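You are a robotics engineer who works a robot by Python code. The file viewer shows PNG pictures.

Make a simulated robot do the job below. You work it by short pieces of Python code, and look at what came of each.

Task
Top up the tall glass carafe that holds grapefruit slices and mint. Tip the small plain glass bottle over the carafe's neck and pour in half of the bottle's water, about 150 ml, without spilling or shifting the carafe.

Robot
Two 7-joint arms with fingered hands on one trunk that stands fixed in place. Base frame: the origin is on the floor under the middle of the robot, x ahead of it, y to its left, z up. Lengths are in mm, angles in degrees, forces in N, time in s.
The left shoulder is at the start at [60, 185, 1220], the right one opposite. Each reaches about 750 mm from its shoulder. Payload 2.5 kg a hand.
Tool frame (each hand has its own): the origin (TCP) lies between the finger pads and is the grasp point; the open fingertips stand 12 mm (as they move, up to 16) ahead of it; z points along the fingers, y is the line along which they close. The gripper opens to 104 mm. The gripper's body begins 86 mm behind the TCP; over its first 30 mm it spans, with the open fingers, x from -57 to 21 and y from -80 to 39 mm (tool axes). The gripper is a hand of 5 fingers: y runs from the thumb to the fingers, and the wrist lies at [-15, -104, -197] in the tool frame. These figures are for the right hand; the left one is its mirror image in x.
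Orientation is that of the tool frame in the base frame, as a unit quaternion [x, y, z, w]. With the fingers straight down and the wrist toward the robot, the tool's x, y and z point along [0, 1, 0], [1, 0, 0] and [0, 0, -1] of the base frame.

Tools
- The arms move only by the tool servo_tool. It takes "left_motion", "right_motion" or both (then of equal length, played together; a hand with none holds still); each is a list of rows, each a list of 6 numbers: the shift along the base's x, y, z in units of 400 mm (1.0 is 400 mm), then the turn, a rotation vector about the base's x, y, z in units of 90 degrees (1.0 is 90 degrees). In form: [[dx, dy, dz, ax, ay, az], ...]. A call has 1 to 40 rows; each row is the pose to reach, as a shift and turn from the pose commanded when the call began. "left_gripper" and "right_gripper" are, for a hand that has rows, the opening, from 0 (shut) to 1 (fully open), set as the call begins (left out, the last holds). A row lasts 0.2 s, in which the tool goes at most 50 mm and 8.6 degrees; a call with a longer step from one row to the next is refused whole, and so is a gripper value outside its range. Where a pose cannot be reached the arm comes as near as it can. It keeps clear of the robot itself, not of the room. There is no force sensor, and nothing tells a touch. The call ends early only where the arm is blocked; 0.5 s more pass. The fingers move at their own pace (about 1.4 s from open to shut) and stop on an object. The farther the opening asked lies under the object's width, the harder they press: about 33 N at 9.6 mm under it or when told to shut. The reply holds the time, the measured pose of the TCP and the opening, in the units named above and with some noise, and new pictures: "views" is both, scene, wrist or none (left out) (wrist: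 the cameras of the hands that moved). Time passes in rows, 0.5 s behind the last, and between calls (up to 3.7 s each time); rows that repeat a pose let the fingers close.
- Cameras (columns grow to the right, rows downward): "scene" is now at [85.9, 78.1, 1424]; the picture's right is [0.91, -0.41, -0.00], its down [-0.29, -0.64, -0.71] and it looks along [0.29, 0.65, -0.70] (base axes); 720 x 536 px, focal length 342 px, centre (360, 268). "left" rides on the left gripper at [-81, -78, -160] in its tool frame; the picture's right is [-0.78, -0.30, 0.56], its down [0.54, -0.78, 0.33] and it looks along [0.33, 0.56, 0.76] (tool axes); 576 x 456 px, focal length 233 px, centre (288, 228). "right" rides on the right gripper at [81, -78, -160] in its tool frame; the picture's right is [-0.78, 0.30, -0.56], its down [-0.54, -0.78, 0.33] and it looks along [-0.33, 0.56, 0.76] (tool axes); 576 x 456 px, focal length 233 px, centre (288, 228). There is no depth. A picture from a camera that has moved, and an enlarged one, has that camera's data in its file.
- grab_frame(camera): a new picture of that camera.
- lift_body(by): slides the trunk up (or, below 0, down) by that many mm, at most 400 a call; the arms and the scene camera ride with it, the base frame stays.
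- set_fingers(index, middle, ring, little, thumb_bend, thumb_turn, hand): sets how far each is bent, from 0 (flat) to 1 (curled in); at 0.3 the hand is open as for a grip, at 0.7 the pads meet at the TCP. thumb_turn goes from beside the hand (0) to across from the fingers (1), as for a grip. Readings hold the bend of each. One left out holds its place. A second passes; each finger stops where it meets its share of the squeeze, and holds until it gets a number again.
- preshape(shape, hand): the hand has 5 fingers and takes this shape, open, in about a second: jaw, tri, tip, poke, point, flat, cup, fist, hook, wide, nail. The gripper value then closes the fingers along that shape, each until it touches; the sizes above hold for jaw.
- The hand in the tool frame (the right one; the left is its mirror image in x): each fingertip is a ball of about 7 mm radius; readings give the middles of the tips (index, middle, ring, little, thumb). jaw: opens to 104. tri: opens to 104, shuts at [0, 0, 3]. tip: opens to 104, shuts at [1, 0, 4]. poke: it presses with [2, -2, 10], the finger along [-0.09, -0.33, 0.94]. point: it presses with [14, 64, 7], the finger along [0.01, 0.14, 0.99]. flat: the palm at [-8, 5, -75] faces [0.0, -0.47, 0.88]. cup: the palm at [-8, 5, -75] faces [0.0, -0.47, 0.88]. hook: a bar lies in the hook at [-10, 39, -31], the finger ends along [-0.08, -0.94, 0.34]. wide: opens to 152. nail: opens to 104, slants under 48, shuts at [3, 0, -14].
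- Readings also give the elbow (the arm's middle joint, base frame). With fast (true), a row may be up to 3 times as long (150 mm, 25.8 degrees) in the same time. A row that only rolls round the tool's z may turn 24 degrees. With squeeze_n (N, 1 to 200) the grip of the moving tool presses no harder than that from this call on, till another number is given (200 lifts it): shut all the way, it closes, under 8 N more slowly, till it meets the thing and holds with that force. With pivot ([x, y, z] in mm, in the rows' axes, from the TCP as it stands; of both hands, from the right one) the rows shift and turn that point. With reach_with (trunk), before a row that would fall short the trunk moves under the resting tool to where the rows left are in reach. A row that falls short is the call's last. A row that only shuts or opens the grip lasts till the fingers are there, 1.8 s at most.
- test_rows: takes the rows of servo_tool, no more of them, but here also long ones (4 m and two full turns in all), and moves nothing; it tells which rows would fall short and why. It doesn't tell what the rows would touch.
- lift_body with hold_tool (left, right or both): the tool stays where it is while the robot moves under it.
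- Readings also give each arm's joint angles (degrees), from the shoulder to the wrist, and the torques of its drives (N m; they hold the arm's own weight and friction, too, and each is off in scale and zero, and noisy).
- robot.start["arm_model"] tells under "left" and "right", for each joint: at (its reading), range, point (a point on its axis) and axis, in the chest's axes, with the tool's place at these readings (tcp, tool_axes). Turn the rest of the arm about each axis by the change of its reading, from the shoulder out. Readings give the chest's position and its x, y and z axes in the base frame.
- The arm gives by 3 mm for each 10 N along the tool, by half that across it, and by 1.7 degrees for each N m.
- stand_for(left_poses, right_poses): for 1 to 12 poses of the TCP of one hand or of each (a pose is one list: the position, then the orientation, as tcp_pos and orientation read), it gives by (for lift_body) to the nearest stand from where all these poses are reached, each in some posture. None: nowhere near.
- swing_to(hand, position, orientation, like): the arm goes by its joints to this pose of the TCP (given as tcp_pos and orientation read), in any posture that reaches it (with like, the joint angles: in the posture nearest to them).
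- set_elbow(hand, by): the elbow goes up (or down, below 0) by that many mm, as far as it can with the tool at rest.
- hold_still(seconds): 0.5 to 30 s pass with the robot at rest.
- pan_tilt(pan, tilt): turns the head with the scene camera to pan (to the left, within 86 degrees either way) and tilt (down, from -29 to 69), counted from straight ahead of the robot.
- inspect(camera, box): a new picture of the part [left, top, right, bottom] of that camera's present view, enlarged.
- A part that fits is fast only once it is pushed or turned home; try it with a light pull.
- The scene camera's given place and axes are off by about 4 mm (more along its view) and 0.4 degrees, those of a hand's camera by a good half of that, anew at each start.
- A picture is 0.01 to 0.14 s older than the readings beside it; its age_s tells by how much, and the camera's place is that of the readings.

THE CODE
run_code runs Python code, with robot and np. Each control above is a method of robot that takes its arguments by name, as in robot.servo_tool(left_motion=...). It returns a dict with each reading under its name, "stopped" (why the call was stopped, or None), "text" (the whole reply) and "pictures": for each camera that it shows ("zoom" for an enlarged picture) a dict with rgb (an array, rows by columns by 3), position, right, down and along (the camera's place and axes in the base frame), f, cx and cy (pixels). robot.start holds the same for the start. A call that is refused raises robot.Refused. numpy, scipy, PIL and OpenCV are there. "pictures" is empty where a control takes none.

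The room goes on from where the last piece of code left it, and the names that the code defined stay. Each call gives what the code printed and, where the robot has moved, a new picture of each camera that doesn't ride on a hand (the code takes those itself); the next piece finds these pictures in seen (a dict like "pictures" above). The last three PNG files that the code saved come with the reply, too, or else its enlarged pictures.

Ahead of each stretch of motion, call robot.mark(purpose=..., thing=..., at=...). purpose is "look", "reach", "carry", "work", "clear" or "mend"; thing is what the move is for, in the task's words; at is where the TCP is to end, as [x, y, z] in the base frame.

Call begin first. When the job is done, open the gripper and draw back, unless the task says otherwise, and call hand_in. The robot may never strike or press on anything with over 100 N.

Request:
begin()

```text
The code runs in /workdir/runs/start0.
time_s: 0.0
left_tcp_pos: [249.1, 378.6, 1426.4]
left_orientation: [0.707, 0.708, -0.002, 0.0]
left_opening: 103.6
left_shape: jaw
left_bend: [0.3, 0.3, 0.3, 0.3, 0.3, 0.97]
left_fingertips: [[-6.0, 58.3, 2.9], [10.9, 59.3, 3.6], [28.2, 60.5, 0.5], [42.7, 57.6, -18.7], [0.2, -59.4, 1.7]]
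left_joint angles: [21.1, 134.5, 25.2, 66.4, 129.0, -108.1, -0.8]
left_joint torques: [1.57, 6.02, 1.81, -1.68, 0.05, 0.96, 0.05]
left_elbow: [6.7, 371.1, 1407.4]
right_tcp_pos: [264.2, 15.5, 1411.7]
right_orientation: [0.708, 0.707, -0.001, 0.0]
right_opening: 103.5
right_shape: jaw
right_bend: [0.3, 0.3, 0.3, 0.3, 0.3, 0.97]
right_fingertips: [[6.0, 57.9, 3.4], [-10.6, 58.9, 3.5], [-28.3, 58.7, 0.1], [-42.1, 56.7, -18.8], [0.8, -59.5, 2.5]]
right_joint angles: [156.0, 10.5, -74.8, 75.0, -65.2, 115.2, -105.8]
right_joint torques: [4.66, 2.0, 1.75, -3.28, -0.65, -0.25, -0.07]
right_elbow: [165.9, -217.2, 1466.9]
trunk travel left (down, up): [-775.0, 75.0]
chest position: [1.7, 1.6, 1220.4]
chest axes: [[1.0, -0.0002, -0.0015], [0.0002, 1.0, -0.0018], [0.0015, 0.0018, 1.0]]
head pan, tilt: [65.9, 44.2]
at 0 s; pictures: scene
```

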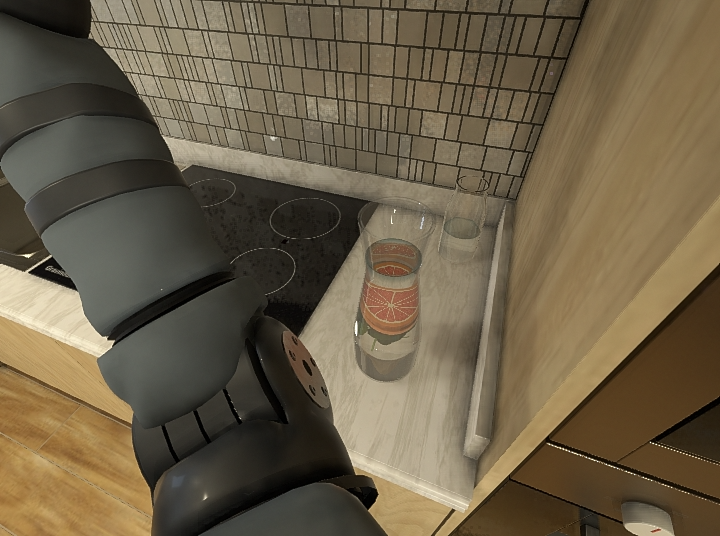

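```python
from PIL import Image
import json
print(robot.start.keys())
for k,v in robot.start['pictures'].items():
    print(k,{a:b for a,b in v.items() if a!='rgb'})
print(json.dumps(robot.start['arm_model'],default=str))
def sv(p,name,scale=1):
    im=Image.fromarray(np.asarray(p['rgb']).astype('uint8'))
    if scale!=1: im=im.resize((int(im.width*scale),int(im.height*scale)),Image.LANCZOS)
    im.save(name)
r=robot.inspect(camera='scene',box=[320,150,540,400]);Z0=r['pictures']['zoom'];sv(Z0,'z0.png')
print({a:b for a,b in Z0.items() if a!='rgb'})
r=robot.grab_frame(camera='left');L0=r['pictures']['left'];sv(L0,'l0.png',1.5)
print({a:b for a,b in L0.items() if a!='rgb'})
r=robot.grab_frame(camera='right');R0=r['pictures']['right'];sv(R0,'r0.png',1.5)
print({a:b for a,b in R0.items() if a!='rgb'})
```

```text
dict_keys(['stopped', 'text', 'time_s', 'left_tcp_pos', 'left_orientation', 'left_opening', 'left_shape', 'left_bend', 'left_fingertips', 'left_joint angles', 'left_joint torques', 'left_elbow', 'right_tcp_pos', 'right_orientation', 'right_opening', 'right_shape', 'right_bend', 'right_fingertips', 'right_joint angles', 'right_joint torques', 'right_elbow', 'trunk travel left (down, up)', 'chest position', 'chest axes', 'head pan, tilt', 'pictures', 'arm_model'])
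scene {'position': array([  85.9,   78.1, 1424. ]), 'right': array([ 9.127e-01, -4.085e-01, -6.000e-04]), 'down': array([-0.2861, -0.6382, -0.7147]), 'along': array([ 0.2916,  0.6525, -0.6994]), 'f': 341.7, 'cx': 360.0, 'cy': 268.0, 'age_s': 0.023}
right {'position': array([ 188. ,   96.4, 1571.3]), 'right': array([ 0.2963, -0.7764,  0.5564]), 'down': array([-0.7784, -0.5338, -0.3305]), 'along': array([ 0.5536, -0.3352, -0.7624]), 'f': 232.9, 'cx': 288.0, 'cy': 228.0, 'age_s': 0.035}
left {'position': array([ 170.8,  298.5, 1584.9]), 'right': array([-0.2962, -0.7768, -0.5558]), 'down': array([-0.777 ,  0.5343, -0.3328]), 'along': array([ 0.5554,  0.3333, -0.7619]), 'f': 232.9, 'cx': 288.0, 'cy': 228.0, 'age_s': 0.022}
{"left": {"at": [21.06, 134.45, 25.23, 66.36, 129.04, -108.06, -0.8], "range": [[-66.0, 170.0], [-23.0, 147.0], [-147.0, 147.0], [2.0, 144.0], [-164.0, 164.0], [-115.0, 115.0], [-172.0, 172.0]], "point": [[58.2, 122.6, 0.3], [58.2, 182.8, 0.4], [37.7, 240.5, 53.4], [4.7, 369.2, 189.3], [40.8, 385.6, 263.4], [139.8, 387.6, 405.7], [173.0, 387.7, 361.8]], "axis": [[0.0, -1.0, -0.0018], [0.9327, -0.0007, 0.3608], [0.2526, -0.7126, -0.6545], [0.6305, 0.6343, -0.4473], [-0.571, -0.0114, -0.8209], [0.0112, -0.9999, 0.006], [-0.6034, -0.0019, 0.7974]], "slides": [false, false, false, false, false, false, false], "tcp": [244.6, 373.0, 208.6], "tool_axes": [[0.0, 1.0, 0.0024], [1.0, 0.0, 0.002], [0.002, 0.0024, -1.0]]}, "right": {"at": [155.99, 10.46, -74.84, 74.99, -65.18, 115.21, -105.82], "range": [[-66.0, 170.0], [-23.0, 147.0], [-147.0, 147.0], [2.0, 144.0], [-164.0, 164.0], [-115.0, 115.0], [-172.0, 172.0]], "point": [[58.2, -127.0, -0.2], [58.2, -187.2, -0.3], [90.5, -202.0, 72.5], [162.5, -217.7, 247.7], [166.3, -155.2, 303.7], [156.1, -4.6, 389.0], [189.2,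 -4.5, 345.1]], "axis": [[0.0, -1.0, -0.0018], [0.914, 0.0007, -0.4056], [0.3989, -0.1831, 0.8985], [-0.9015, -0.2578, 0.3476], [-0.059, 0.8689, 0.4915], [-0.7676, 0.2753, -0.5788], [0.6026, 0.0021, -0.7981]], "slides": [false, false, false, false, false, false, false], "tcp": [260.7, 11.0, 191.9], "tool_axes": [[0.001, 1.0, 0.0034], [1.0, -0.001, 0.0009], [0.001, 0.0034, -1.0]]}}
{'position': array([  85.9,   78.1, 1424. ]), 'right': array([ 9.127e-01, -4.085e-01, -6.000e-04]), 'down': array([-0.2861, -0.6382, -0.7147]), 'along': array([ 0.2916,  0.6525, -0.6994]), 'f': 732.7, 'cx': 209.9, 'cy': 253.0, 'age_s': 0.023}
{'position': array([ 170.8,  298.5, 1584.9]), 'right': array([-0.2962, -0.7768, -0.5558]), 'down': array([-0.777 ,  0.5343, -0.3328]), 'along': array([ 0.5554,  0.3333, -0.7619]), 'f': 232.9, 'cx': 288.0, 'cy': 228.0, 'age_s': 0.022}
{'position': array([ 188. ,   96.4, 1571.3]), 'right': array([ 0.2963, -0.7764,  0.5564]), 'down': array([-0.7784, -0.5338, -0.3305]), 'along': array([ 0.5536, -0.3352, -0.7624]), 'f': 232.9, 'cx': 288.0, 'cy': 228.0, 'age_s': 0.035}
at 0 s; pictures: z0.png, l0.png, r0.png
```

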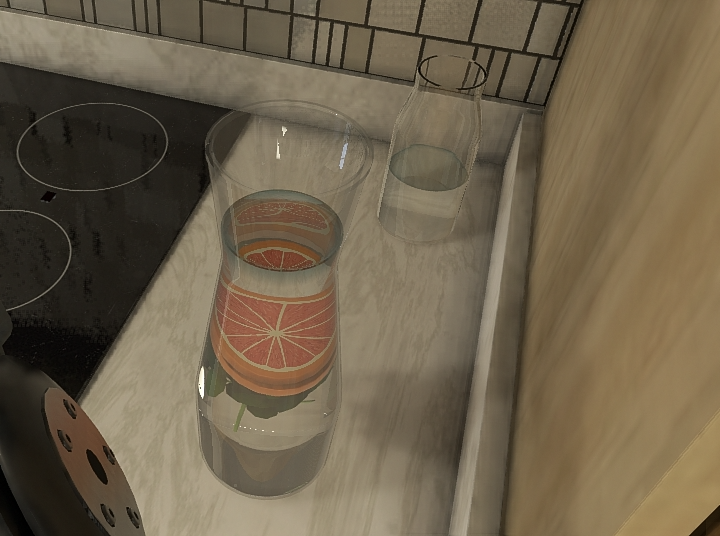

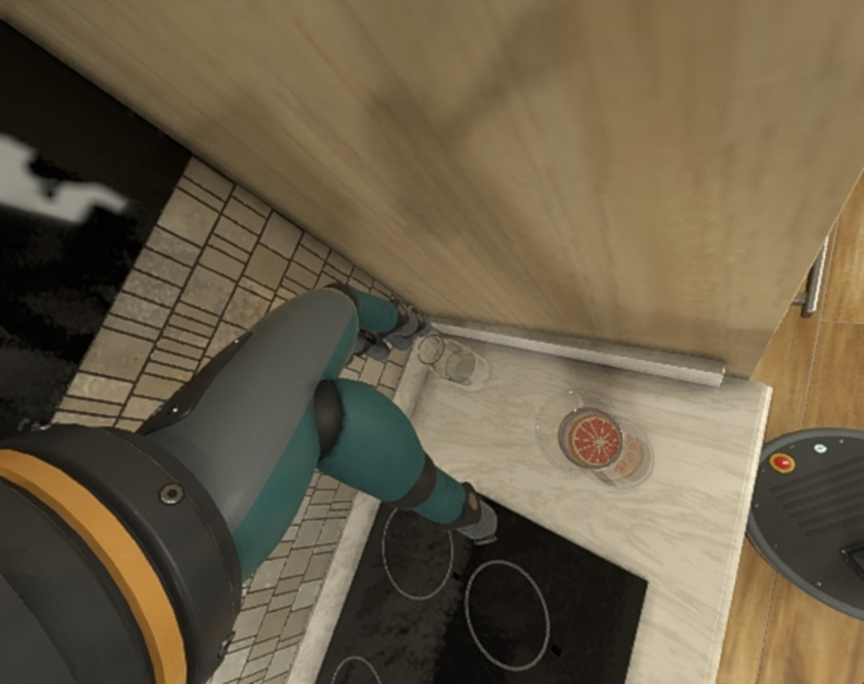

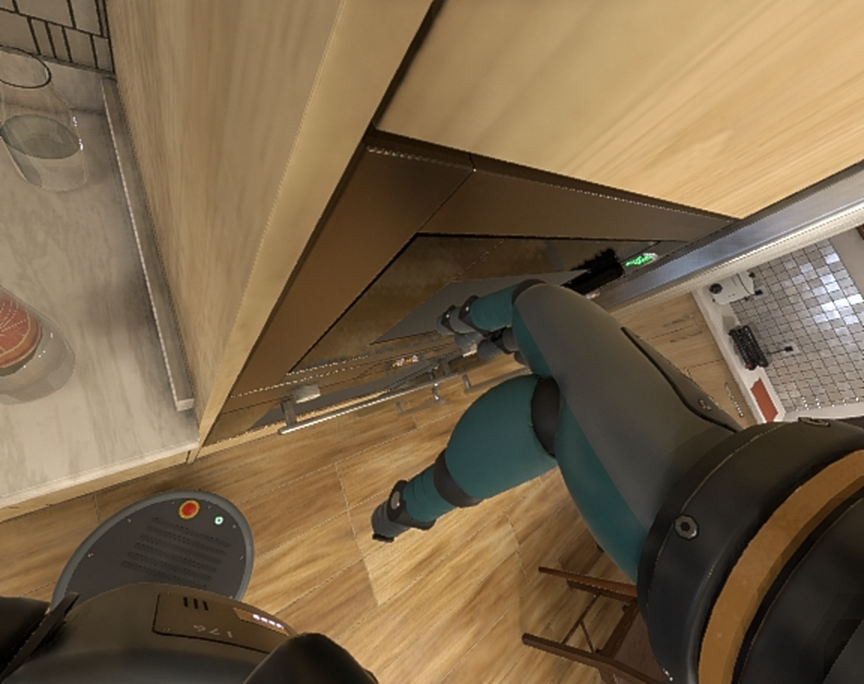

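```python
r=robot.inspect(camera='left',box=[260,200,460,350]);ZL=r['pictures']['zoom'];sv(ZL,'zl.png',1.5)
print({a:b for a,b in ZL.items() if a!='rgb'},ZL['rgb'].shape)
r=robot.inspect(camera='scene',box=[410,165,530,275]);ZB=r['pictures']['zoom'];sv(ZB,'zb.png',1.5)
print({a:b for a,b in ZB.items() if a!='rgb'},ZB['rgb'].shape)
r=robot.inspect(camera='right',box=[0,10,170,310]);ZR=r['pictures']['zoom'];sv(ZR,'zr.png',1.5)
print({a:b for a,b in ZR.items() if a!='rgb'},ZR['rgb'].shape)
```

```text
{'position': array([ 170.8,  298.5, 1584.9]), 'right': array([-0.2962, -0.7768, -0.5558]), 'down': array([-0.777 ,  0.5343, -0.3328]), 'along': array([ 0.5554,  0.3333, -0.7619]), 'f': 670.9, 'cx': 80.6, 'cy': 92.6, 'age_s': 0.022} (456, 576, 3)
{'position': array([  85.9,   78.1, 1424. ]), 'right': array([ 9.127e-01, -4.085e-01, -6.000e-04]), 'down': array([-0.2861, -0.6382, -0.7147]), 'along': array([ 0.2916,  0.6525, -0.6994]), 'f': 1665.2, 'cx': -176.0, 'cy': 501.9, 'age_s': 0.023} (536, 720, 3)
{'position': array([ 188. ,   96.4, 1571.3]), 'right': array([ 0.2963, -0.7764,  0.5564]), 'down': array([-0.7784, -0.5338, -0.3305]), 'along': array([ 0.5536, -0.3352, -0.7624]), 'f': 354.1, 'cx': 437.8, 'cy': 331.4, 'age_s': 0.035} (456, 576, 3)
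at 0 s; pictures: zl.png, zb.png, zr.png
```

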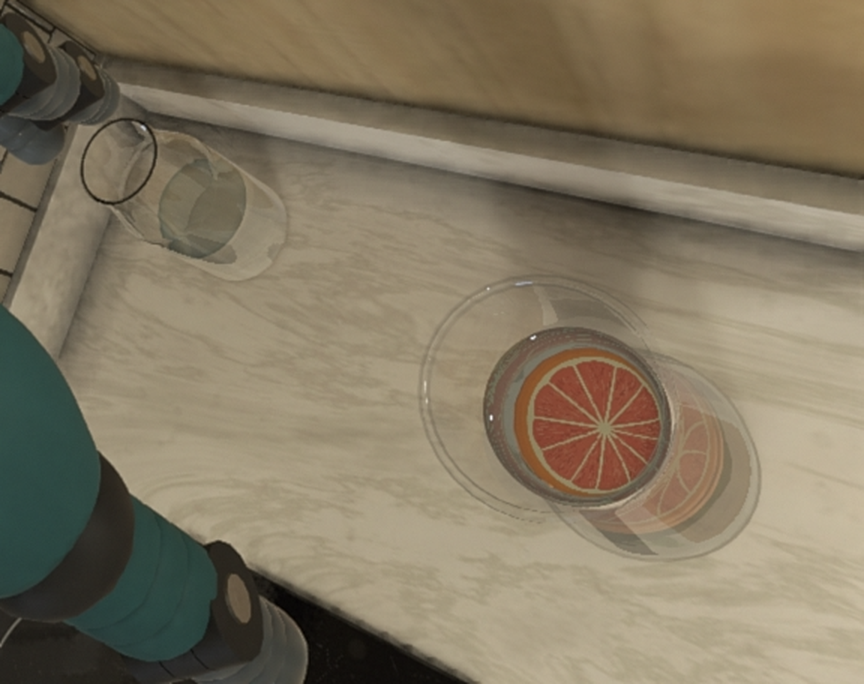

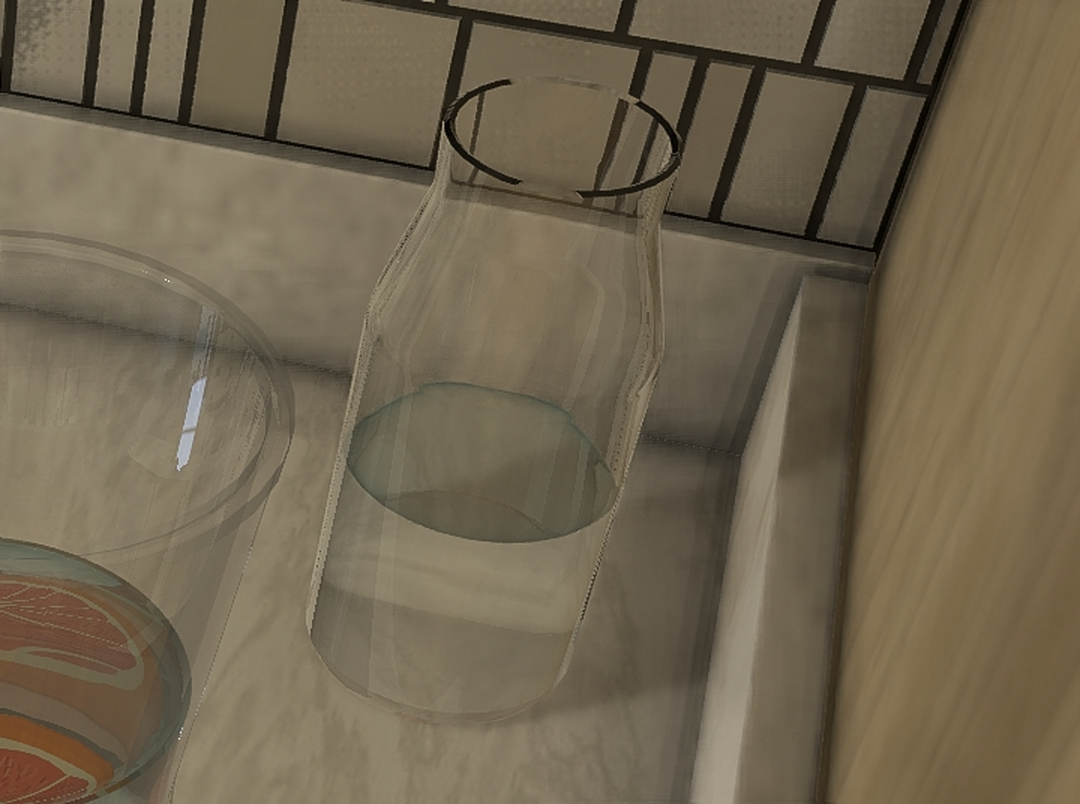

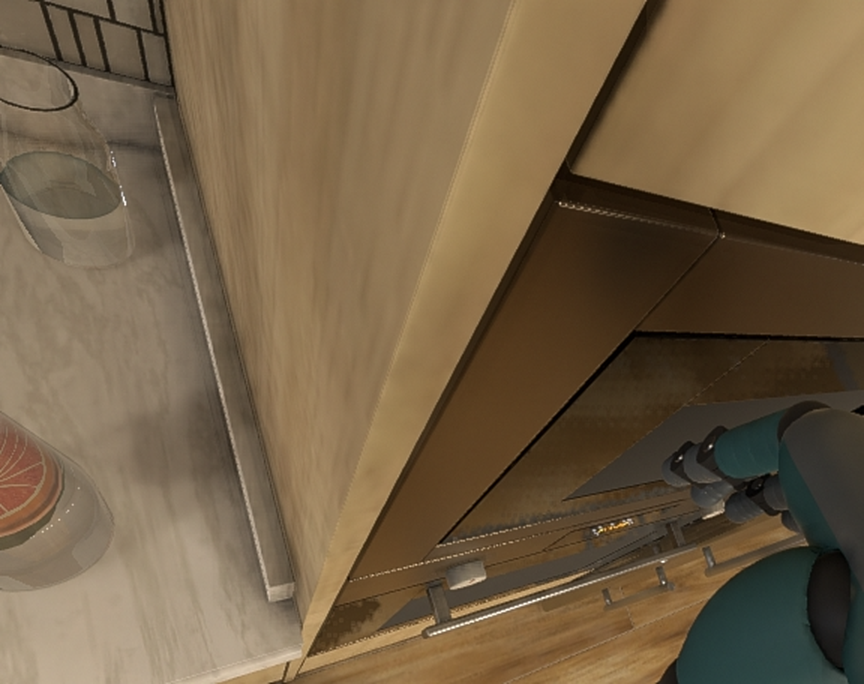

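```python
S0=robot.start['pictures']['scene']
def ray(p,u,v,s=1):
    u=u/s;v=v/s
    d=np.array(p['along'])+np.array(p['right'])*(u-p['cx'])/p['f']+np.array(p['down'])*(v-p['cy'])/p['f']
    return np.array(p['position'],float),d/np.linalg.norm(d)
def tri(*rays):
    A=np.zeros((3,3));b=np.zeros(3)
    for o,d in rays:
        M=np.eye(3)-np.outer(d,d);A+=M;b+=M@o
    x=np.linalg.solve(A,b)
    return x.round(1),[round(float(np.linalg.norm(np.cross(x-o,d))),1) for o,d in rays]
def onz(r,z):
    o,d=r;return (o+d*(z-o[2])/d[2]).round(1)
def proj(p,X,s=1):
    X=np.atleast_2d(X)-np.array(p['position'])
    z=X@np.array(p['along'])
    return np.stack([p['cx']+p['f']*(X@np.array(p['right']))/z,p['cy']+p['f']*(X@np.array(p['down']))/z],1)*s
print('bottle rim',tri(ray(ZB,563,137,1.5),ray(ZL,119,161,1.5),ray(ZR,30,78,1.5)))
print('bottle water',tri(ray(ZB,482,463,1.5),ray(ZL,202,208,1.5),ray(ZR,60,185,1.5)))
print('carafe rim',tri(ray(Z0,289,149),ray(ZL,548,398,1.5)))
print('carafe water',tri(ray(Z0,283,230),ray(ZL,577,416,1.5)))
print('counter corner front',tri(ray(S0,467,510),ray(L0,771,387,1.5),ray(R0,198,444,1.5)))
print('strip front top',tri(ray(S0,478,437),ray(L0,724,368,1.5),ray(R0,185,402,1.5)))
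print('strip back top',tri(ray(ZB,805,277,1.5),ray(ZR,154,97,1.5)))
```

```text
bottle rim (array([ 537. ,  532. , 1069.2]), [3.0, 3.6, 5.5])
bottle water (array([530.9, 528.7, 964.3]), [0.3, 2.0, 1.8])
carafe rim (array([ 253.9,  349.9, 1191.3]), [0.4, 0.4])
carafe water (array([ 255.6,  351.3, 1131.1]), [0.3, 0.3])
counter corner front (array([260.1, 111.8, 867.9]), [1.3, 1.0, 1.5])
strip front top (array([294. , 161.1, 958.4]), [4.3, 2.1, 3.0])
strip back top (array([692.1, 568.9, 960.6]), [1.8, 1.8])
at 0 s; pictures: none, as the robot has not moved
```

```python
robot.mark(purpose='look',thing='room above the counter, the carafe and the small glass bottle',at=[249,379,1426])
r=robot.pan_tilt(pan=56,tilt=22)
S1=r['pictures']['scene'];print(r['text'])
print({a:b for a,b in S1.items() if a!='rgb'})
```

```text
time_s: 1.3
left_tcp_pos: [249.0, 378.4, 1426.4]
left_orientation: [0.707, 0.708, -0.002, 0.0]
left_opening: 103.6
left_shape: jaw
left_bend: [0.3, 0.3, 0.3, 0.3, 0.3, 0.97]
left_fingertips: [[-6.0, 58.3, 2.9], [10.9, 59.3, 3.6], [28.2, 60.5, 0.5], [42.7, 57.6, -18.7], [0.2, -59.4, 1.7]]
left_joint angles: [21.0, 134.5, 25.2, 66.3, 129.1, -108.1, -0.8]
left_joint torques: [1.98, 5.58, 1.66, -1.38, 0.02, 1.06, 0.07]
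left_elbow: [6.7, 371.1, 1407.4]
right_tcp_pos: [263.8, 15.7, 1411.6]
right_orientation: [0.708, 0.707, -0.002, 0.0]
right_opening: 103.5
right_shape: jaw
right_bend: [0.3, 0.3, 0.3, 0.3, 0.3, 0.97]
right_fingertips: [[6.0, 57.9, 3.4], [-10.6, 58.9, 3.5], [-28.3, 58.7, 0.1], [-42.1, 56.7, -18.8], [0.8, -59.5, 2.5]]
right_joint angles: [156.0, 10.4, -74.8, 75.0, -65.1, 115.3, -105.8]
right_joint torques: [4.63, 2.08, 1.66, -3.27, -0.66, -0.22, -0.06]
right_elbow: [165.9, -217.2, 1466.9]
trunk travel left (down, up): [-775.0, 75.0]
chest position: [1.6, 1.6, 1220.4]
chest axes: [[1.0, 0.0, -0.0014], [0.0, 1.0, -0.0018], [0.0014, 0.0018, 1.0]]
head pan, tilt: [56.0, 22.0]
{'position': array([ 104.6,   80.5, 1458.8]), 'right': array([ 8.288e-01, -5.595e-01, -2.000e-04]), 'down': array([-0.2106, -0.3116, -0.9266]), 'along': array([ 0.5184,  0.768 , -0.3761]), 'f': 341.7, 'cx': 360.0, 'cy': 268.0, 'age_s': 0.046}
at 1 s; pictures: scene
```

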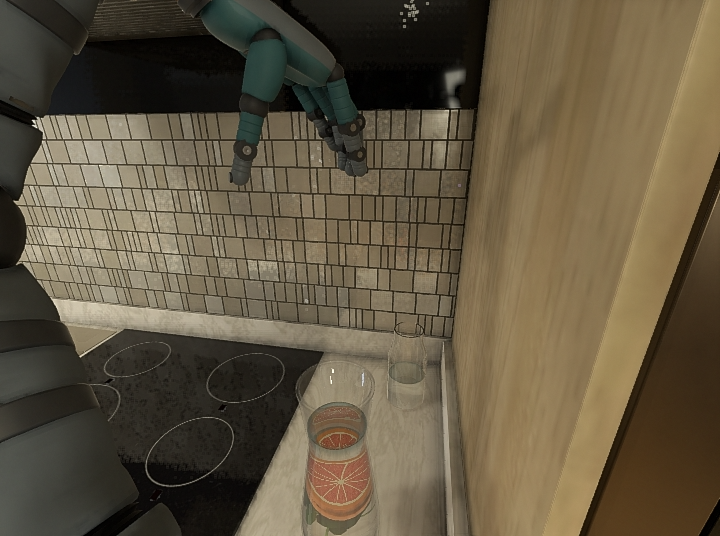

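```python
r=robot.inspect(camera='scene',box=[345,315,470,415]);ZB1=r['pictures']['zoom'];sv(ZB1,'zb1.png',1.5)
print({a:b for a,b in ZB1.items() if a!='rgb'},ZB1['rgb'].shape)
r=robot.inspect(camera='scene',box=[260,350,420,480]);ZC1=r['pictures']['zoom'];sv(ZC1,'zc1.png',1.5)
print({a:b for a,b in ZC1.items() if a!='rgb'},ZC1['rgb'].shape)
r=robot.inspect(camera='left',box=[265,210,341,270]);ZBL=r['pictures']['zoom'];sv(ZBL,'zbl.png',2)
print({a:b for a,b in ZBL.items() if a!='rgb'},ZBL['rgb'].shape)
```

```text
{'position': array([ 104.6,   80.5, 1458.8]), 'right': array([ 8.288e-01, -5.595e-01, -2.000e-04]), 'down': array([-0.2106, -0.3116, -0.9266]), 'along': array([ 0.5184,  0.768 , -0.3761]), 'f': 1831.7, 'cx': 105.4, 'cy': -251.9, 'age_s': 0.046} (536, 720, 3)
{'position': array([ 104.6,   80.5, 1458.8]), 'right': array([ 8.288e-01, -5.595e-01, -2.000e-04]), 'down': array([-0.2106, -0.3116, -0.9266]), 'along': array([ 0.5184,  0.768 , -0.3761]), 'f': 1409.0, 'cx': 442.5, 'cy': -338.1, 'age_s': 0.046} (536, 720, 3)
{'position': array([ 170.9,  298.4, 1585. ]), 'right': array([-0.2972, -0.7771, -0.5549]), 'down': array([-0.7774,  0.5344, -0.332 ]), 'along': array([ 0.5545,  0.3327, -0.7628]), 'f': 1765.4, 'cx': 174.3, 'cy': 137.1, 'age_s': 0.045} (456, 576, 3)
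at 1 s; pictures: zb1.png, zc1.png, zbl.png
```

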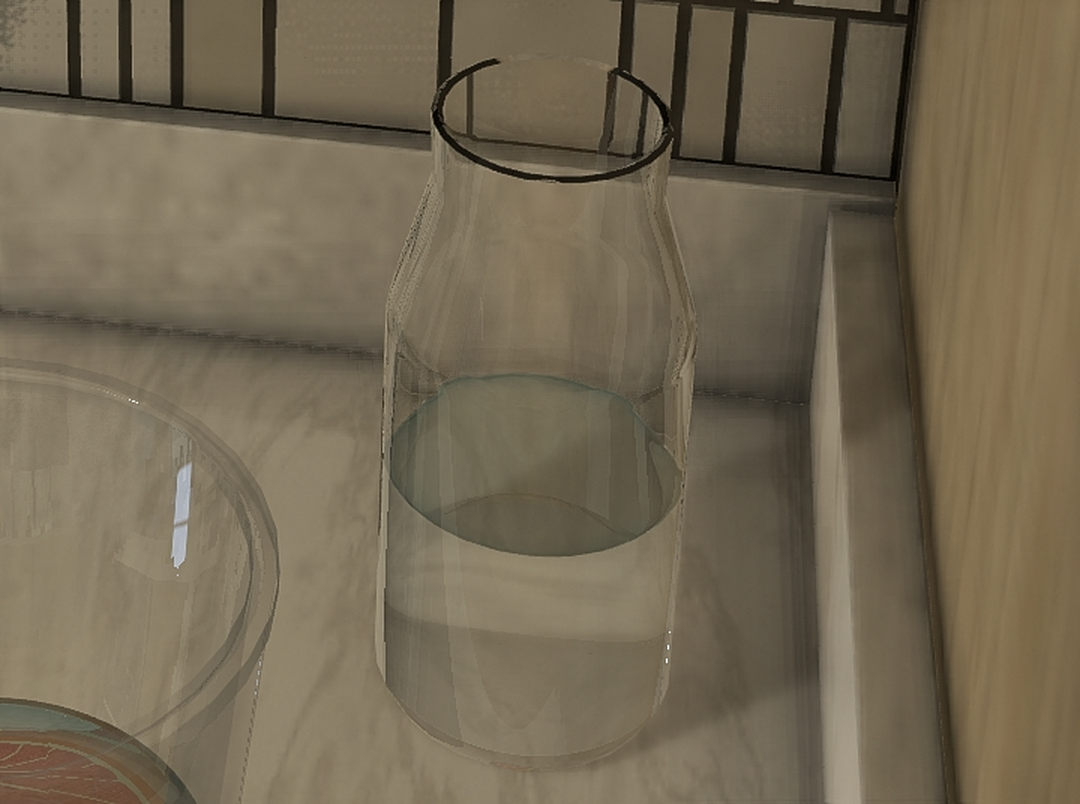

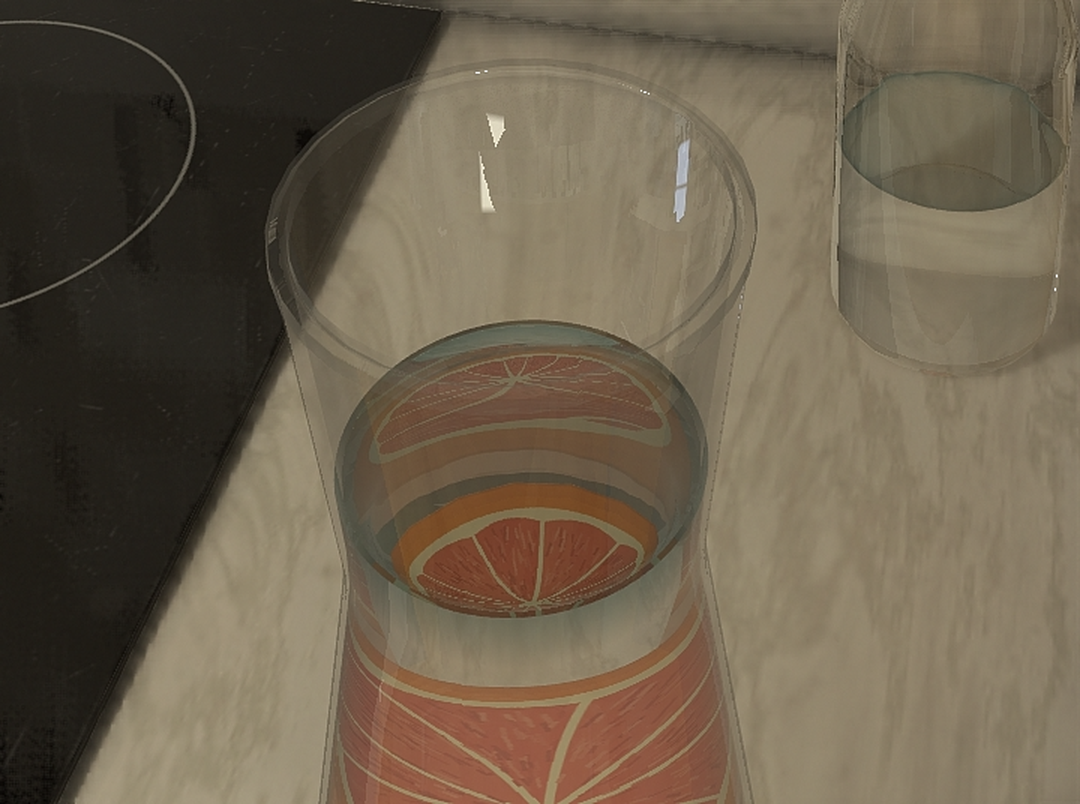

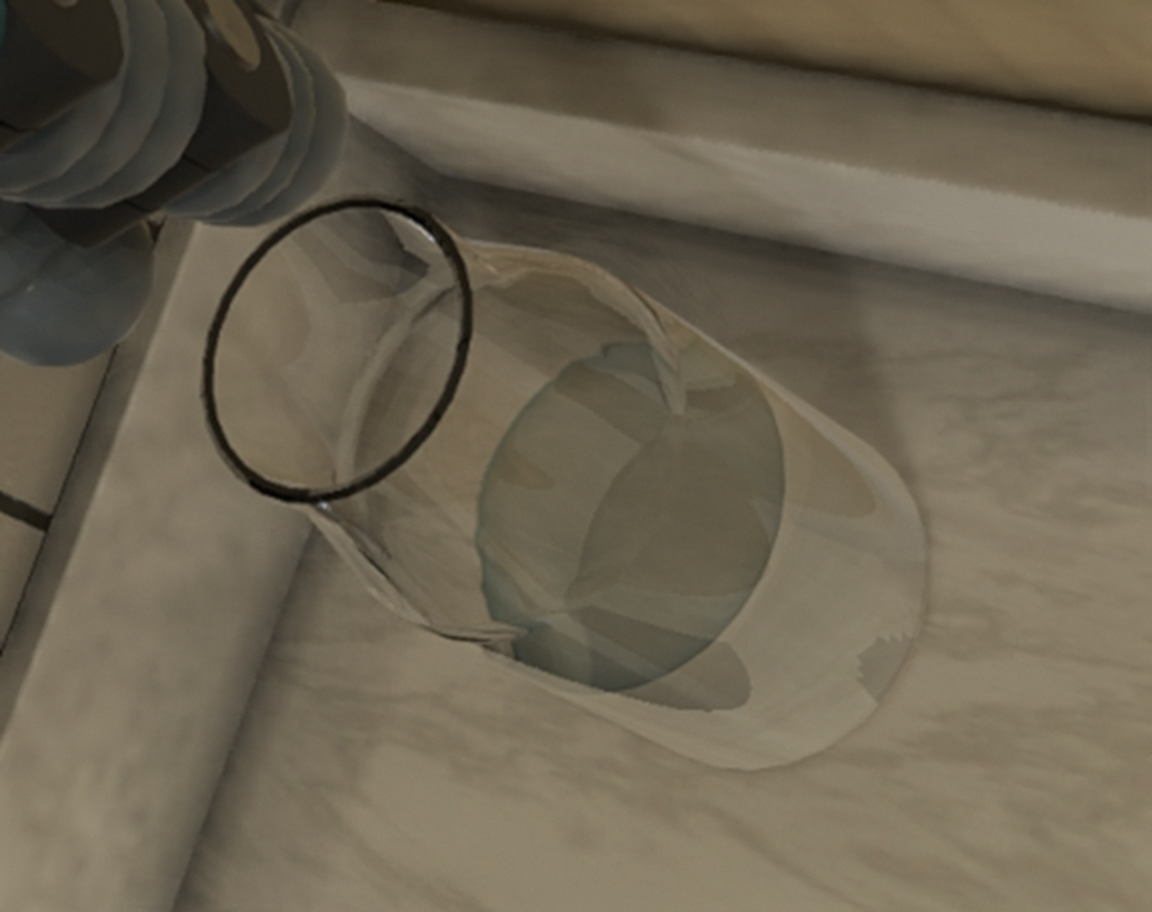

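```python
from scipy.optimize import least_squares
from scipy.spatial.transform import Rotation as Rot
def circres(c,z,r,obs):
    out=[]
    for p,s,pts in obs:
        for u,v in pts:
            o,d=ray(p,u,v,s);X=o+d*(z-o[2])/d[2]
            out.append(np.hypot(X[0]-c[0],X[1]-c[1])-r)
    return np.array(out)
def fitc(obs,x0):
    f=least_squares(lambda x:circres(x[:2],x[2],x[3],obs),x0)
    return f.x.round(1),np.abs(f.fun).max().round(1)
brim=[(ZB1,1.5,[(432,108),(450,76),(495,59),(620,69),(660,97),(673,132),(650,163),(565,183),(490,168),(445,138)]),
      (ZB,1.5,[(443,120),(465,92),(510,78),(640,98),(682,148),(660,184),(590,198),(515,185),(462,156)]),
      (ZBL,2,[(201,380),(225,290),(290,222),(370,198),(440,222),(473,310),(445,410),(380,478),(310,503),(240,476)])]
bwat=[(ZB1,1.5,[(390,455),(410,503),(470,540),(555,556),(630,541),(672,505),(681,478),(400,430)]),
      (ZB,1.5,[(348,455),(370,500),(430,530),(505,543),(580,528),(614,495)]),
      (ZBL,2,[(785,470),(765,570),(700,655),(610,692),(540,678),(760,385)])]
crim=[(ZC1,1.5,[(265,240),(290,168),(380,94),(530,58),(660,88),(735,150),(758,225)]),
      (ZL,1.5,[(419,390),(435,330),(480,290),(540,275),(600,288),(440,460),(490,505)])]
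cwat=[(ZC1,1.5,[(335,475),(365,395),(440,338),(535,319),(630,343),(690,398),(708,460),(680,540),(610,597),(515,618),(420,596),(355,540)]),
      (ZL,1.5,[(484,405),(500,360),(565,327),(630,345),(671,425),(645,485),(590,507),(520,482)])]
print('brim',fitc(brim,[535,530,1069,30]))
print('bwat',fitc(bwat,[535,530,965,37]))
print('crim',fitc(crim,[255,350,1191,45]))
print('cwat',fitc(cwat,[255,350,1131,37]))
bbase=[(ZB1,1.5,[(440,748),(480,764),(530,770),(590,760),(630,738)]),(ZBL,2,[(928,560),(910,650),(850,730),(760,769)])]
print('bbase',fitc(bbase,[535,530,870,37]))
for z in (868,):
  for p,s,pts in bbase: print([onz(ray(p,u,v,s),z) for u,v in pts])
# silhouettes: distance of ray to vertical axis and height there
def sil(p,s,u,v,c):
    o,d=ray(p,u,v,s);dh=d[:2];t=((np.array(c)-o[:2])@dh)/(dh@dh);X=o+t*d
    w=X[:2]-np.array(c);return round(float(np.cross(dh,w)/np.linalg.norm(dh)),1),round(float(X[2]),1)
c=(533,530)
for u,v in [(431,110),(432,170),(410,235),(386,305),(384,400),(380,520),(376,660),(673,135),(666,195),(697,325),(688,450),(678,580),(669,690)]: print((u,v),sil(ZB1,1.5,u,v,c))
c=(254.5,350.5)
for u,v in [(265,250),(290,335),(320,460),(343,570),(335,680),(322,800),(758,230),(738,335),(720,460),(706,555),(728,660),(752,800)]: print((u,v),sil(ZC1,1.5,u,v,c))
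for u,v in [(196,400),(200,450),(341,400),(333,450),(209,330),(340,320)]: print((u,v),sil(Z0,1,u,v,c))
```

```text
brim (array([ 530.1,  529.2, 1074.2,   30.8]), np.float64(1.7))
bwat (array([531.2, 529.4, 964.5,  39.3]), np.float64(2.2))
crim (array([ 255.3,  351.5, 1191.6,   44.6]), np.float64(1.7))
cwat (array([ 256.1,  352.5, 1131. ,   35.9]), np.float64(1.2))
bbase (array([534.5, 533.8, 886.3,  39.2]), np.float64(1.0))
[array([508.8, 536.2, 868. ]), array([514.4, 525.2, 868. ]), array([524.6, 515.6, 868. ]), array([541.1, 508.9, 868. ]), array([556.2, 508.7, 868. ])]
[array([531.4, 500.7, 868. ]), array([514.3, 513.6, 868. ]), array([504.8, 534.6, 868. ]), array([508. , 558.5, 868. ])]
(431, 110) (32.7, 1071.5)
(432, 170) (31.7, 1053.1)
(410, 235) (36.8, 1032.6)
(386, 305) (42.5, 1010.1)
(384, 400) (42.1, 978.9)
(380, 520) (41.9, 938.1)
(376, 660) (41.6, 888.3)
(673, 135) (-29.6, 1070.3)
(666, 195) (-29.1, 1052.0)
(697, 325) (-39.9, 1013.5)
(688, 450) (-40.4, 973.0)
(678, 580) (-40.8, 929.0)
(669, 690) (-41.1, 890.2)
(265, 250) (45.2, 1193.1)
(290, 335) (42.2, 1172.6)
(320, 460) (38.7, 1141.2)
(343, 570) (36.0, 1112.1)
(335, 680) (39.2, 1083.7)
(322, 800) (43.8, 1051.6)
(758, 230) (-44.0, 1190.5)
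(738, 335) (-40.7, 1165.3)
(720, 460) (-37.6, 1133.9)
(706, 555) (-35.1, 1108.8)
(728, 660) (-39.7, 1080.9)
(752, 800) (-45.2, 1041.7)
(196, 400) (53.3, 960.8)
(200, 450) (51.0, 888.8)
(341, 400) (-53.5, 981.3)
(333, 450) (-55.6, 915.0)
(209, 330) (43.4, 1040.6)
(340, 320) (-42.3, 1063.9)
at 1 s; pictures: none, as the robot has not moved
```

```python
AM=robot.start['arm_model']['left']
q0=np.array(AM['at']);PT=np.array(AM['point']);AX=np.array(AM['axis']);AX/=np.linalg.norm(AX,axis=1)[:,None]
LIM=np.array(AM['range']);T0=np.array(AM['tcp']);R0m=np.array(AM['tool_axes']).T
R0m=Rot.from_matrix(R0m).as_matrix()
CH=np.array([1.7,1.6,1220.4])
def fk(q,ch=CH):
    R=np.eye(3);t=np.zeros(3);P=[]
    for i in range(7):
        P.append(R@PT[i]+t)
        Ri=Rot.from_rotvec(AX[i]*np.radians(q[i]-q0[i])).as_matrix()
        t=t+R@(PT[i]-Ri@PT[i]);R=R@Ri
    return R@T0+t+ch,R@R0m,np.array(P)+ch
print(fk(q0))
U=np.array([1,1,0])/2**.5;V=np.array([-1,1,0])/2**.5
def uv(p):p=np.array(p);return np.stack([p@U,p@V,p[...,2]],-1).round(0)
B=np.array([531.5,529.5]);C=np.array([255.4,351.6])
def Rg(psi,pitch=0):
    z=np.array([np.cos(np.radians(psi)),np.sin(np.radians(psi)),0]);x=np.array([0,0,-1.]);y=np.cross(z,x)
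    R=np.stack([x,y,z],1)
    return Rot.from_rotvec(y*np.radians(pitch)).as_matrix()@R
def ik(p,R,qi,ch=CH,elb=None,w=0.02):
    def f(q):
        t,Rr,P=fk(q,ch)
        e=[t-p,Rot.from_matrix(Rr@R.T).as_rotvec()*300,(q-qi)*0.002]
        if elb is not None:e.append((P[3]-elb)*w)
        return np.concatenate(e)
    s=least_squares(f,np.clip(qi,LIM[:,0]+1.1,LIM[:,1]-1.1),bounds=(LIM[:,0]+1,LIM[:,1]-1))
    return s.x,np.linalg.norm(s.fun[:6])
def carr(z):return np.interp(z,[870,980,1040,1110,1191],[53,54,45,36,45])
def dcar(X):
    X=np.atleast_2d(X);zs=np.linspace(870,1191,40)
    rho=np.hypot(X[:,0]-C[0],X[:,1]-C[1])
    return np.sqrt(np.maximum(rho[:,None]-carr(zs)[None],0)**2+(X[:,2][:,None]-zs[None])**2).min(1)
def armclear(q,ch=CH):
    t,R,P=fk(q,ch);pts=[]
    for a,b in [(1,2),(2,3),(3,4),(4,5),(5,6)]:
        pts+= [P[a]+(P[b]-P[a])*s for s in np.linspace(0,1,8)]
    return dcar(np.array(pts)).min()-45
for dz in (0,-80,-150,-220):
  ch=CH+[0,0,dz]
  for psi in (-25,-35,-45):
   for pitch in (0,15):
    p=np.array([*B,985.]);R=Rg(psi,pitch)
    q,e=ik(p,R,np.array([60,60,0,40,90,0,0.]),ch,elb=np.array([-100,700,1150+dz]))
    t,Rr,P=fk(q,ch)
    print(dz,psi,pitch,q.round(0),round(e,1),'elb',uv(P[3]),'wr',uv(P[5]),'clear',round(armclear(q,ch)))
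print('knob',tri(ray(S0,648,518),ray(R0,305,392,1.5)))
print('strip bottom back',tri(ray(ZB,741,455,1.5),ray(ZB1,808,403,1.5),ray(ZBL,440,172,2),ray(ZR,160,146,1.5)))
```

```text
(array([ 246.3,  374.6, 1429. ]), array([[-2.39998243e-06,  9.99998000e-01,  1.99999024e-03],
       [ 9.99997120e-01, -2.39998243e-06,  2.39998829e-03],
       [ 2.39998829e-03,  1.99999024e-03, -9.99995120e-01]]), array([[  59.9,  124.2, 1220.7],
       [  59.9,  184.4, 1220.8],
       [  39.4,  242.1, 1273.8],
       [   6.4,  370.8, 1409.7],
       [  42.5,  387.2, 1483.8],
       [ 141.5,  389.2, 1626.1],
       [ 174.7,  389.3, 1582.2]]))
0 -25 0 [  8.  45.  10.  54. 163. -23. -32.] 0.2 elb [ 342.  193. 1037.] wr [585. 148. 970.] clear 18
0 -25 15 [  2.  61.  -4.  66. 163.  -6. -20.] 0.2 elb [ 356.  237. 1088.] wr [ 586.  146. 1022.] clear 48
0 -35 0 [ 21.  50.  -3.  34. 163. -42. -29.] 0.3 elb [ 375.  177. 1065.] wr [613. 175. 970.] clear 25
0 -35 15 [ 13.  62. -14.  51. 163. -26. -21.] 0.2 elb [ 374.  221. 1098.] wr [ 613.  172. 1022.] clear 63
0 -45 0 [ 39.  50. -18.   9. 160. -62. -28.] 16.0 elb [ 407.  142. 1096.] wr [629. 191. 979.] clear -6
0 -45 15 [ 38.  58. -35.  22. 163. -51. -25.] 0.7 elb [ 407.  170. 1112.] wr [ 645.  193. 1022.] clear 22
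-80 -25 0 [ -1.  56.  10.  71. 163. -10. -18.] 0.2 elb [346. 236. 994.] wr [585. 148. 970.] clear 38
-80 -25 15 [ -7.  79.  -4.  78. 124.   2.  39.] 0.1 elb [ 369.  266. 1085.] wr [ 586.  146. 1022.] clear 61
-80 -35 0 [  8.  60.   2.  57. 163. -28. -15.] 0.2 elb [ 366.  227. 1012.] wr [613. 175. 970.] clear 54
-80 -35 15 [  6.  75. -12.  65. 163. -18.  -7.] 0.1 elb [ 376.  253. 1072.] wr [ 614.  172. 1022.] clear 78
-80 -45 0 [ 30.  61. -17.  34. 163. -51. -16.] 0.3 elb [ 397.  193. 1032.] wr [645. 196. 970.] clear 36
-80 -45 15 [ 31.  72. -33.  46. 163. -40. -11.] 0.2 elb [ 397.  224. 1071.] wr [ 646.  193. 1022.] clear 67
-150 -25 0 [ -9.  69.  13.  80. 163.  -2.  -4.] 0.1 elb [357. 264. 978.] wr [585. 148. 970.] clear 50
-150 -25 15 [-23.  81.  22.  83.  67. -10.  96.] 0.1 elb [ 365.  275. 1033.] wr [ 586.  146. 1022.] clear 60
-150 -35 0 [  2.  70.   5.  67. 163. -21.  -4.] 0.1 elb [370. 252. 983.] wr [613. 175. 970.] clear 69
-150 -35 15 [ -2.  82.   2.  71. 141. -19.  20.] 0.1 elb [ 375.  264. 1034.] wr [ 614.  172. 1022.] clear 80
-150 -45 0 [ 25.  70. -15.  48. 163. -42.  -5.] 0.2 elb [393. 225. 992.] wr [646. 196. 970.] clear 59
-150 -45 15 [ 40.  80. -39.  53. 157. -38.   2.] 0.2 elb [ 395.  239. 1037.] wr [ 646.  193. 1022.] clear 73
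-220 -25 0 [-26.  81.  29.  84.  41.  -2. 131.] 0.1 elb [363. 277. 964.] wr [585. 148. 970.] clear 56
-220 -25 15 [-28.  84.  38.  84.  76. -22.  89.] 0.1 elb [368. 274. 980.] wr [ 586.  146. 1021.] clear 58
-220 -35 0 [ -4.  81.  10.  71. 163. -18.   8.] 0.1 elb [374. 265. 963.] wr [613. 175. 970.] clear 76
-220 -35 15 [  3.  86.   8.  72. 120. -26.  43.] 0.1 elb [378. 264. 984.] wr [ 614.  172. 1021.] clear 77
-220 -45 0 [ 34.  79. -25.  54. 163. -39.   5.] 0.2 elb [394. 239. 962.] wr [646. 196. 970.] clear 65
-220 -45 15 [ 64.  83. -52.  55. 143. -42.  17.] 0.2 elb [396. 240. 990.] wr [ 646.  193. 1021.] clear 65
knob (array([ 372.9,   24.7, 1011.8]), [0.1, 0.1])
strip bottom back (array([690.4, 569.9, 888.5]), [0.4, 1.5, 2.7, 4.4])
at 1 s; pictures: none, as the robot has not moved
```

```python
def swivel(P):
    s,e,w=P[1],P[3],P[5];n=(w-s)/np.linalg.norm(w-s)
    a=np.array([0,0,-1.]);a=a-(a@n)*n;a/=np.linalg.norm(a);b=np.cross(n,a)
    return np.degrees(np.arctan2((e-s)@b,(e-s)@a))
def iks(p,R,sw,qi,ch=CH,lim=None):
    L=np.stack([LIM[:,0]-0.,LIM[:,1]+0.],1)
    L[4]=[-400,400];L[6]=[-400,400]
    def f(q):
        t,Rr,P=fk(q,ch)
        return np.concatenate([t-p,Rot.from_matrix(Rr@R.T).as_rotvec()*300,[((swivel(P)-sw+180)%360-180)*1.0]])
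    s=least_squares(f,np.clip(qi,L[:,0]+.1,L[:,1]-.1),bounds=(L[:,0],L[:,1]))
    return s.x,np.linalg.norm(s.fun)
print('start swivel',swivel(fk(q0)[2]))
np.set_printoptions(suppress=True,linewidth=160)
for dz,psi,pitch in [(0,-35,15),(0,-30,20),(-100,-35,0),(-100,-35,15),(-100,-42,15)]:
    print(dz,psi,pitch);ch=CH+[0,0,dz];q=np.array([13,62,-14,51,163,-26,-21.])
    for sw in (20,40,60,75,90,105,120,140):
        q,e=iks(np.array([*B,985.]),Rg(psi,pitch),sw,q,ch);P=fk(q,ch)[2]
        print('  ',sw,q.round(0),round(e,1),uv(P[3]),round(armclear(q,ch)))
Rq=lambda R:Rot.from_matrix(R).as_quat().round(5).tolist()
for psi,pitch in [(-35,15),(-35,0)]:
    r=robot.stand_for(left_poses=[[*B,985.]+Rq(Rg(psi,pitch))]);print(r['text'])
```

```text
start swivel 69.46618645080329
0 -35 15
   20 [ 19.  39.  34.  51.  90. -46.   4.] 0.0 [ 359.  156. 1036.] 3
   40 [ 14.  47.  19.  51. 110. -37.   2.] 0.0 [ 360.  186. 1051.] 29
   60 [ 12.  55.   3.  51. 136. -30.  -7.] 0.0 [ 366.  208. 1075.] 51
   75 [ 13.  61. -12.  51. 160. -26. -19.] 0.0 [ 373.  220. 1095.] 61
   90 [ 18.  67. -30.  51. 187. -25. -34.] 0.0 [ 383.  225. 1118.] 69
   105 [ 30.  72. -55.  51. 213. -27. -48.] 0.0 [ 393.  223. 1140.] 66
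   120 [ 50.  74. -88.  51. 235. -32. -58.] 0.0 [ 404.  216. 1161.] 54
   140 [  76.   71. -131.   51.  258.  -40.  -64.] 0.0 [ 418.  197. 1184.] 34
0 -30 20
   20 [ 16.  36.  35.  63.  74. -42.  20.] 0.0 [ 345.  156. 1023.] -2
   40 [  9.  45.  22.  63.  89. -31.  22.] 0.0 [ 347.  193. 1042.] 27
   60 [  6.  55.   7.  63. 109. -21.  18.] 0.0 [ 355.  221. 1071.] 48
   75 [  5.  63.  -5.  63. 136. -14.   4.] 0.0 [ 364.  235. 1098.] 59
   90 [ 10.  70. -23.  63. 183. -11. -32.] 0.0 [ 375.  241. 1126.] 67
   105 [ 25.  76. -50.  63. 228. -15. -65.] 0.0 [ 388.  238. 1155.] 71
   120 [ 59.  78. -96.  63. 253. -22. -77.] 0.0 [ 401.  228. 1181.] 63
   140 [  94.   73. -147.   63.  273.  -32.  -80.] 0.1 [ 417.  204. 1210.] 42
-100 -35 0
   20 [ 18.  41.  35.  61.  98. -45.  16.] 0.0 [359. 165. 940.] 4
   40 [ 12.  50.  23.  61. 119. -35.  10.] 0.0 [359. 200. 959.] 33
   60 [  7.  59.   9.  61. 148. -28.  -3.] 0.0 [363. 227. 988.] 53
   75 [  6.  66.  -3.  61. 176. -25. -20.] 0.0 [ 370.  240. 1015.] 64
   90 [ 11.  73. -21.  61. 205. -27. -38.] 0.0 [ 378.  246. 1043.] 70
   105 [ 29.  79. -52.  61. 229. -31. -50.] 0.0 [ 389.  244. 1071.] 74
   120 [  73.   81. -108.   61.  248.  -38.  -58.] 0.0 [ 399.  234. 1097.] 74
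   140 [  99.   76. -147.   59.  262.  -46.  -60.] 5.4 [ 412.  215. 1117.] 57
-100 -35 15
   20 [ 20.  44.  35.  67.  76. -51.  29.] 0.0 [368. 170. 952.] 7
   40 [ 12.  53.  24.  67.  91. -40.  31.] 0.0 [365. 209. 973.] 39
   60 [  6.  63.  13.  67. 111. -29.  27.] 0.0 [ 367.  238. 1007.] 62
   75 [  3.  71.   3.  67. 133. -22.  17.] 0.0 [ 371.  252. 1037.] 73
   90 [  6.  79. -13.  67. 166. -17.  -5.] 0.0 [ 377.  258. 1069.] 80
   105 [ 46.  86. -66.  67. 205. -18. -33.] 0.0 [ 385.  255. 1102.] 83
   120 [ 117.   83. -147.   66.  230.  -23.  -49.] 3.0 [ 394.  245. 1126.] 82
   140 [ 112.   80. -147.   62.  235.  -28.  -50.] 20.0 [ 402.  232. 1128.] 72
-100 -42 15
   20 [ 26.  48.  32.  55.  85. -58.  17.] 0.0 [385. 170. 974.] 8
   40 [ 20.  56.  19.  55. 103. -48.  16.] 0.0 [382. 201. 992.] 37
   60 [ 17.  65.   4.  55. 125. -39.  11.] 0.0 [ 383.  225. 1019.] 62
   75 [ 18.  72. -11.  55. 145. -34.   2.] 0.0 [ 386.  236. 1043.] 75
   90 [ 27.  78. -33.  55. 168. -32. -10.] 0.0 [ 390.  241. 1069.] 80
   105 [ 60.  82. -79.  55. 193. -32. -23.] 0.0 [ 396.  238. 1096.] 79
   120 [ 102.   80. -133.   55.  216.  -35.  -35.] 0.0 [ 404.  229. 1120.] 70
   140 [ 106.   75. -147.   51.  228.  -40.  -39.] 11.8 [ 413.  213. 1127.] 54
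by: -200.0
by: -200.0
at 1 s; pictures: scene
```

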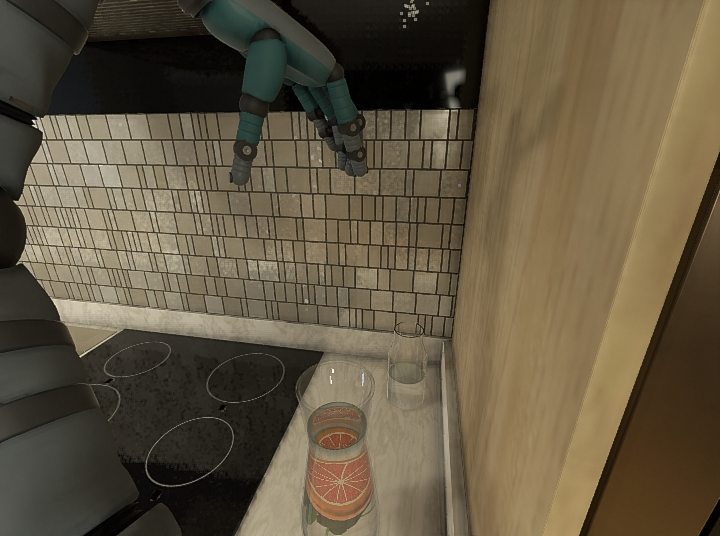

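```python
def rows_from(p0,R0_,poses):
    return [[*((np.array(p)-p0)/400).tolist(),*(Rot.from_matrix(R@R0_.T).as_rotvec()/(np.pi/2)).tolist()] for p,R in poses]
pc=np.array(robot.start['left_tcp_pos']);Rc=Rot.from_quat(robot.start['left_orientation']).as_matrix()
def slerp(Ra,Rb,s):return Rot.from_rotvec(Rot.from_matrix(Rb@Ra.T).as_rotvec()*s).as_matrix()@Ra
def bez(P,s):
    P=[np.array(p,float) for p in P]
    while len(P)>1:P=[a+(b-a)*s for a,b in zip(P[:-1],P[1:])]
    return P[0]
for psi,pitch,zg in [(-35,15,985),(-30,15,985),(-30,20,990),(-25,20,990),(-35,0,985)]:
    R=Rg(psi,pitch);g=np.array([*B,zg]);pre=g-R[:,2]*120
    poses=[(bez([pc,[300,560,1400],pre+[-20,30,150],pre],s),slerp(Rc,R,min(1,s*1.1))) for s in np.linspace(0,1,21)[1:]]
    poses+=[(pre+(g-pre)*s,R) for s in (.25,.5,.75,1)]
    r=robot.test_rows(left_motion=rows_from(pc,Rc,poses));print(psi,pitch,zg,r['text'])
print(r.keys())
```

```text
-35 15 985 every row is in reach
left fingertips at the last pose, as now bent (base frame): [[567.0, 573.0, 991.0], [564.0, 576.0, 974.0], [558.0, 581.0, 959.0], [538.0, 591.0, 949.0], [498.0, 478.0, 985.0]]
-30 15 985 every row is in reach
left fingertips at the last pose, as now bent (base frame): [[562.0, 576.0, 991.0], [560.0, 578.0, 974.0], [553.0, 583.0, 959.0], [532.0, 592.0, 949.0], [502.0, 476.0, 985.0]]
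-30 20 990 every row is in reach
left fingertips at the last pose, as now bent (base frame): [[563.0, 575.0, 995.0], [559.0, 579.0, 979.0], [551.0, 585.0, 965.0], [530.0, 593.0, 957.0], [502.0, 476.0, 990.0]]
-25 20 990 every row is in reach
left fingertips at the last pose, as now bent (base frame): [[559.0, 578.0, 996.0], [554.0, 581.0, 979.0], [546.0, 586.0, 965.0], [524.0, 593.0, 957.0], [507.0, 473.0, 990.0]]
-35 0 985 every row is in reach
left fingertips at the last pose, as now bent (base frame): [[565.0, 574.0, 992.0], [567.0, 574.0, 975.0], [564.0, 577.0, 958.0], [547.0, 585.0, 943.0], [498.0, 478.0, 986.0]]
dict_keys(['stopped', 'text', 'every row is in reach', 'left fingertips at the last pose, as now bent (base frame)', 'pictures'])
at 1 s; pictures: scene
```

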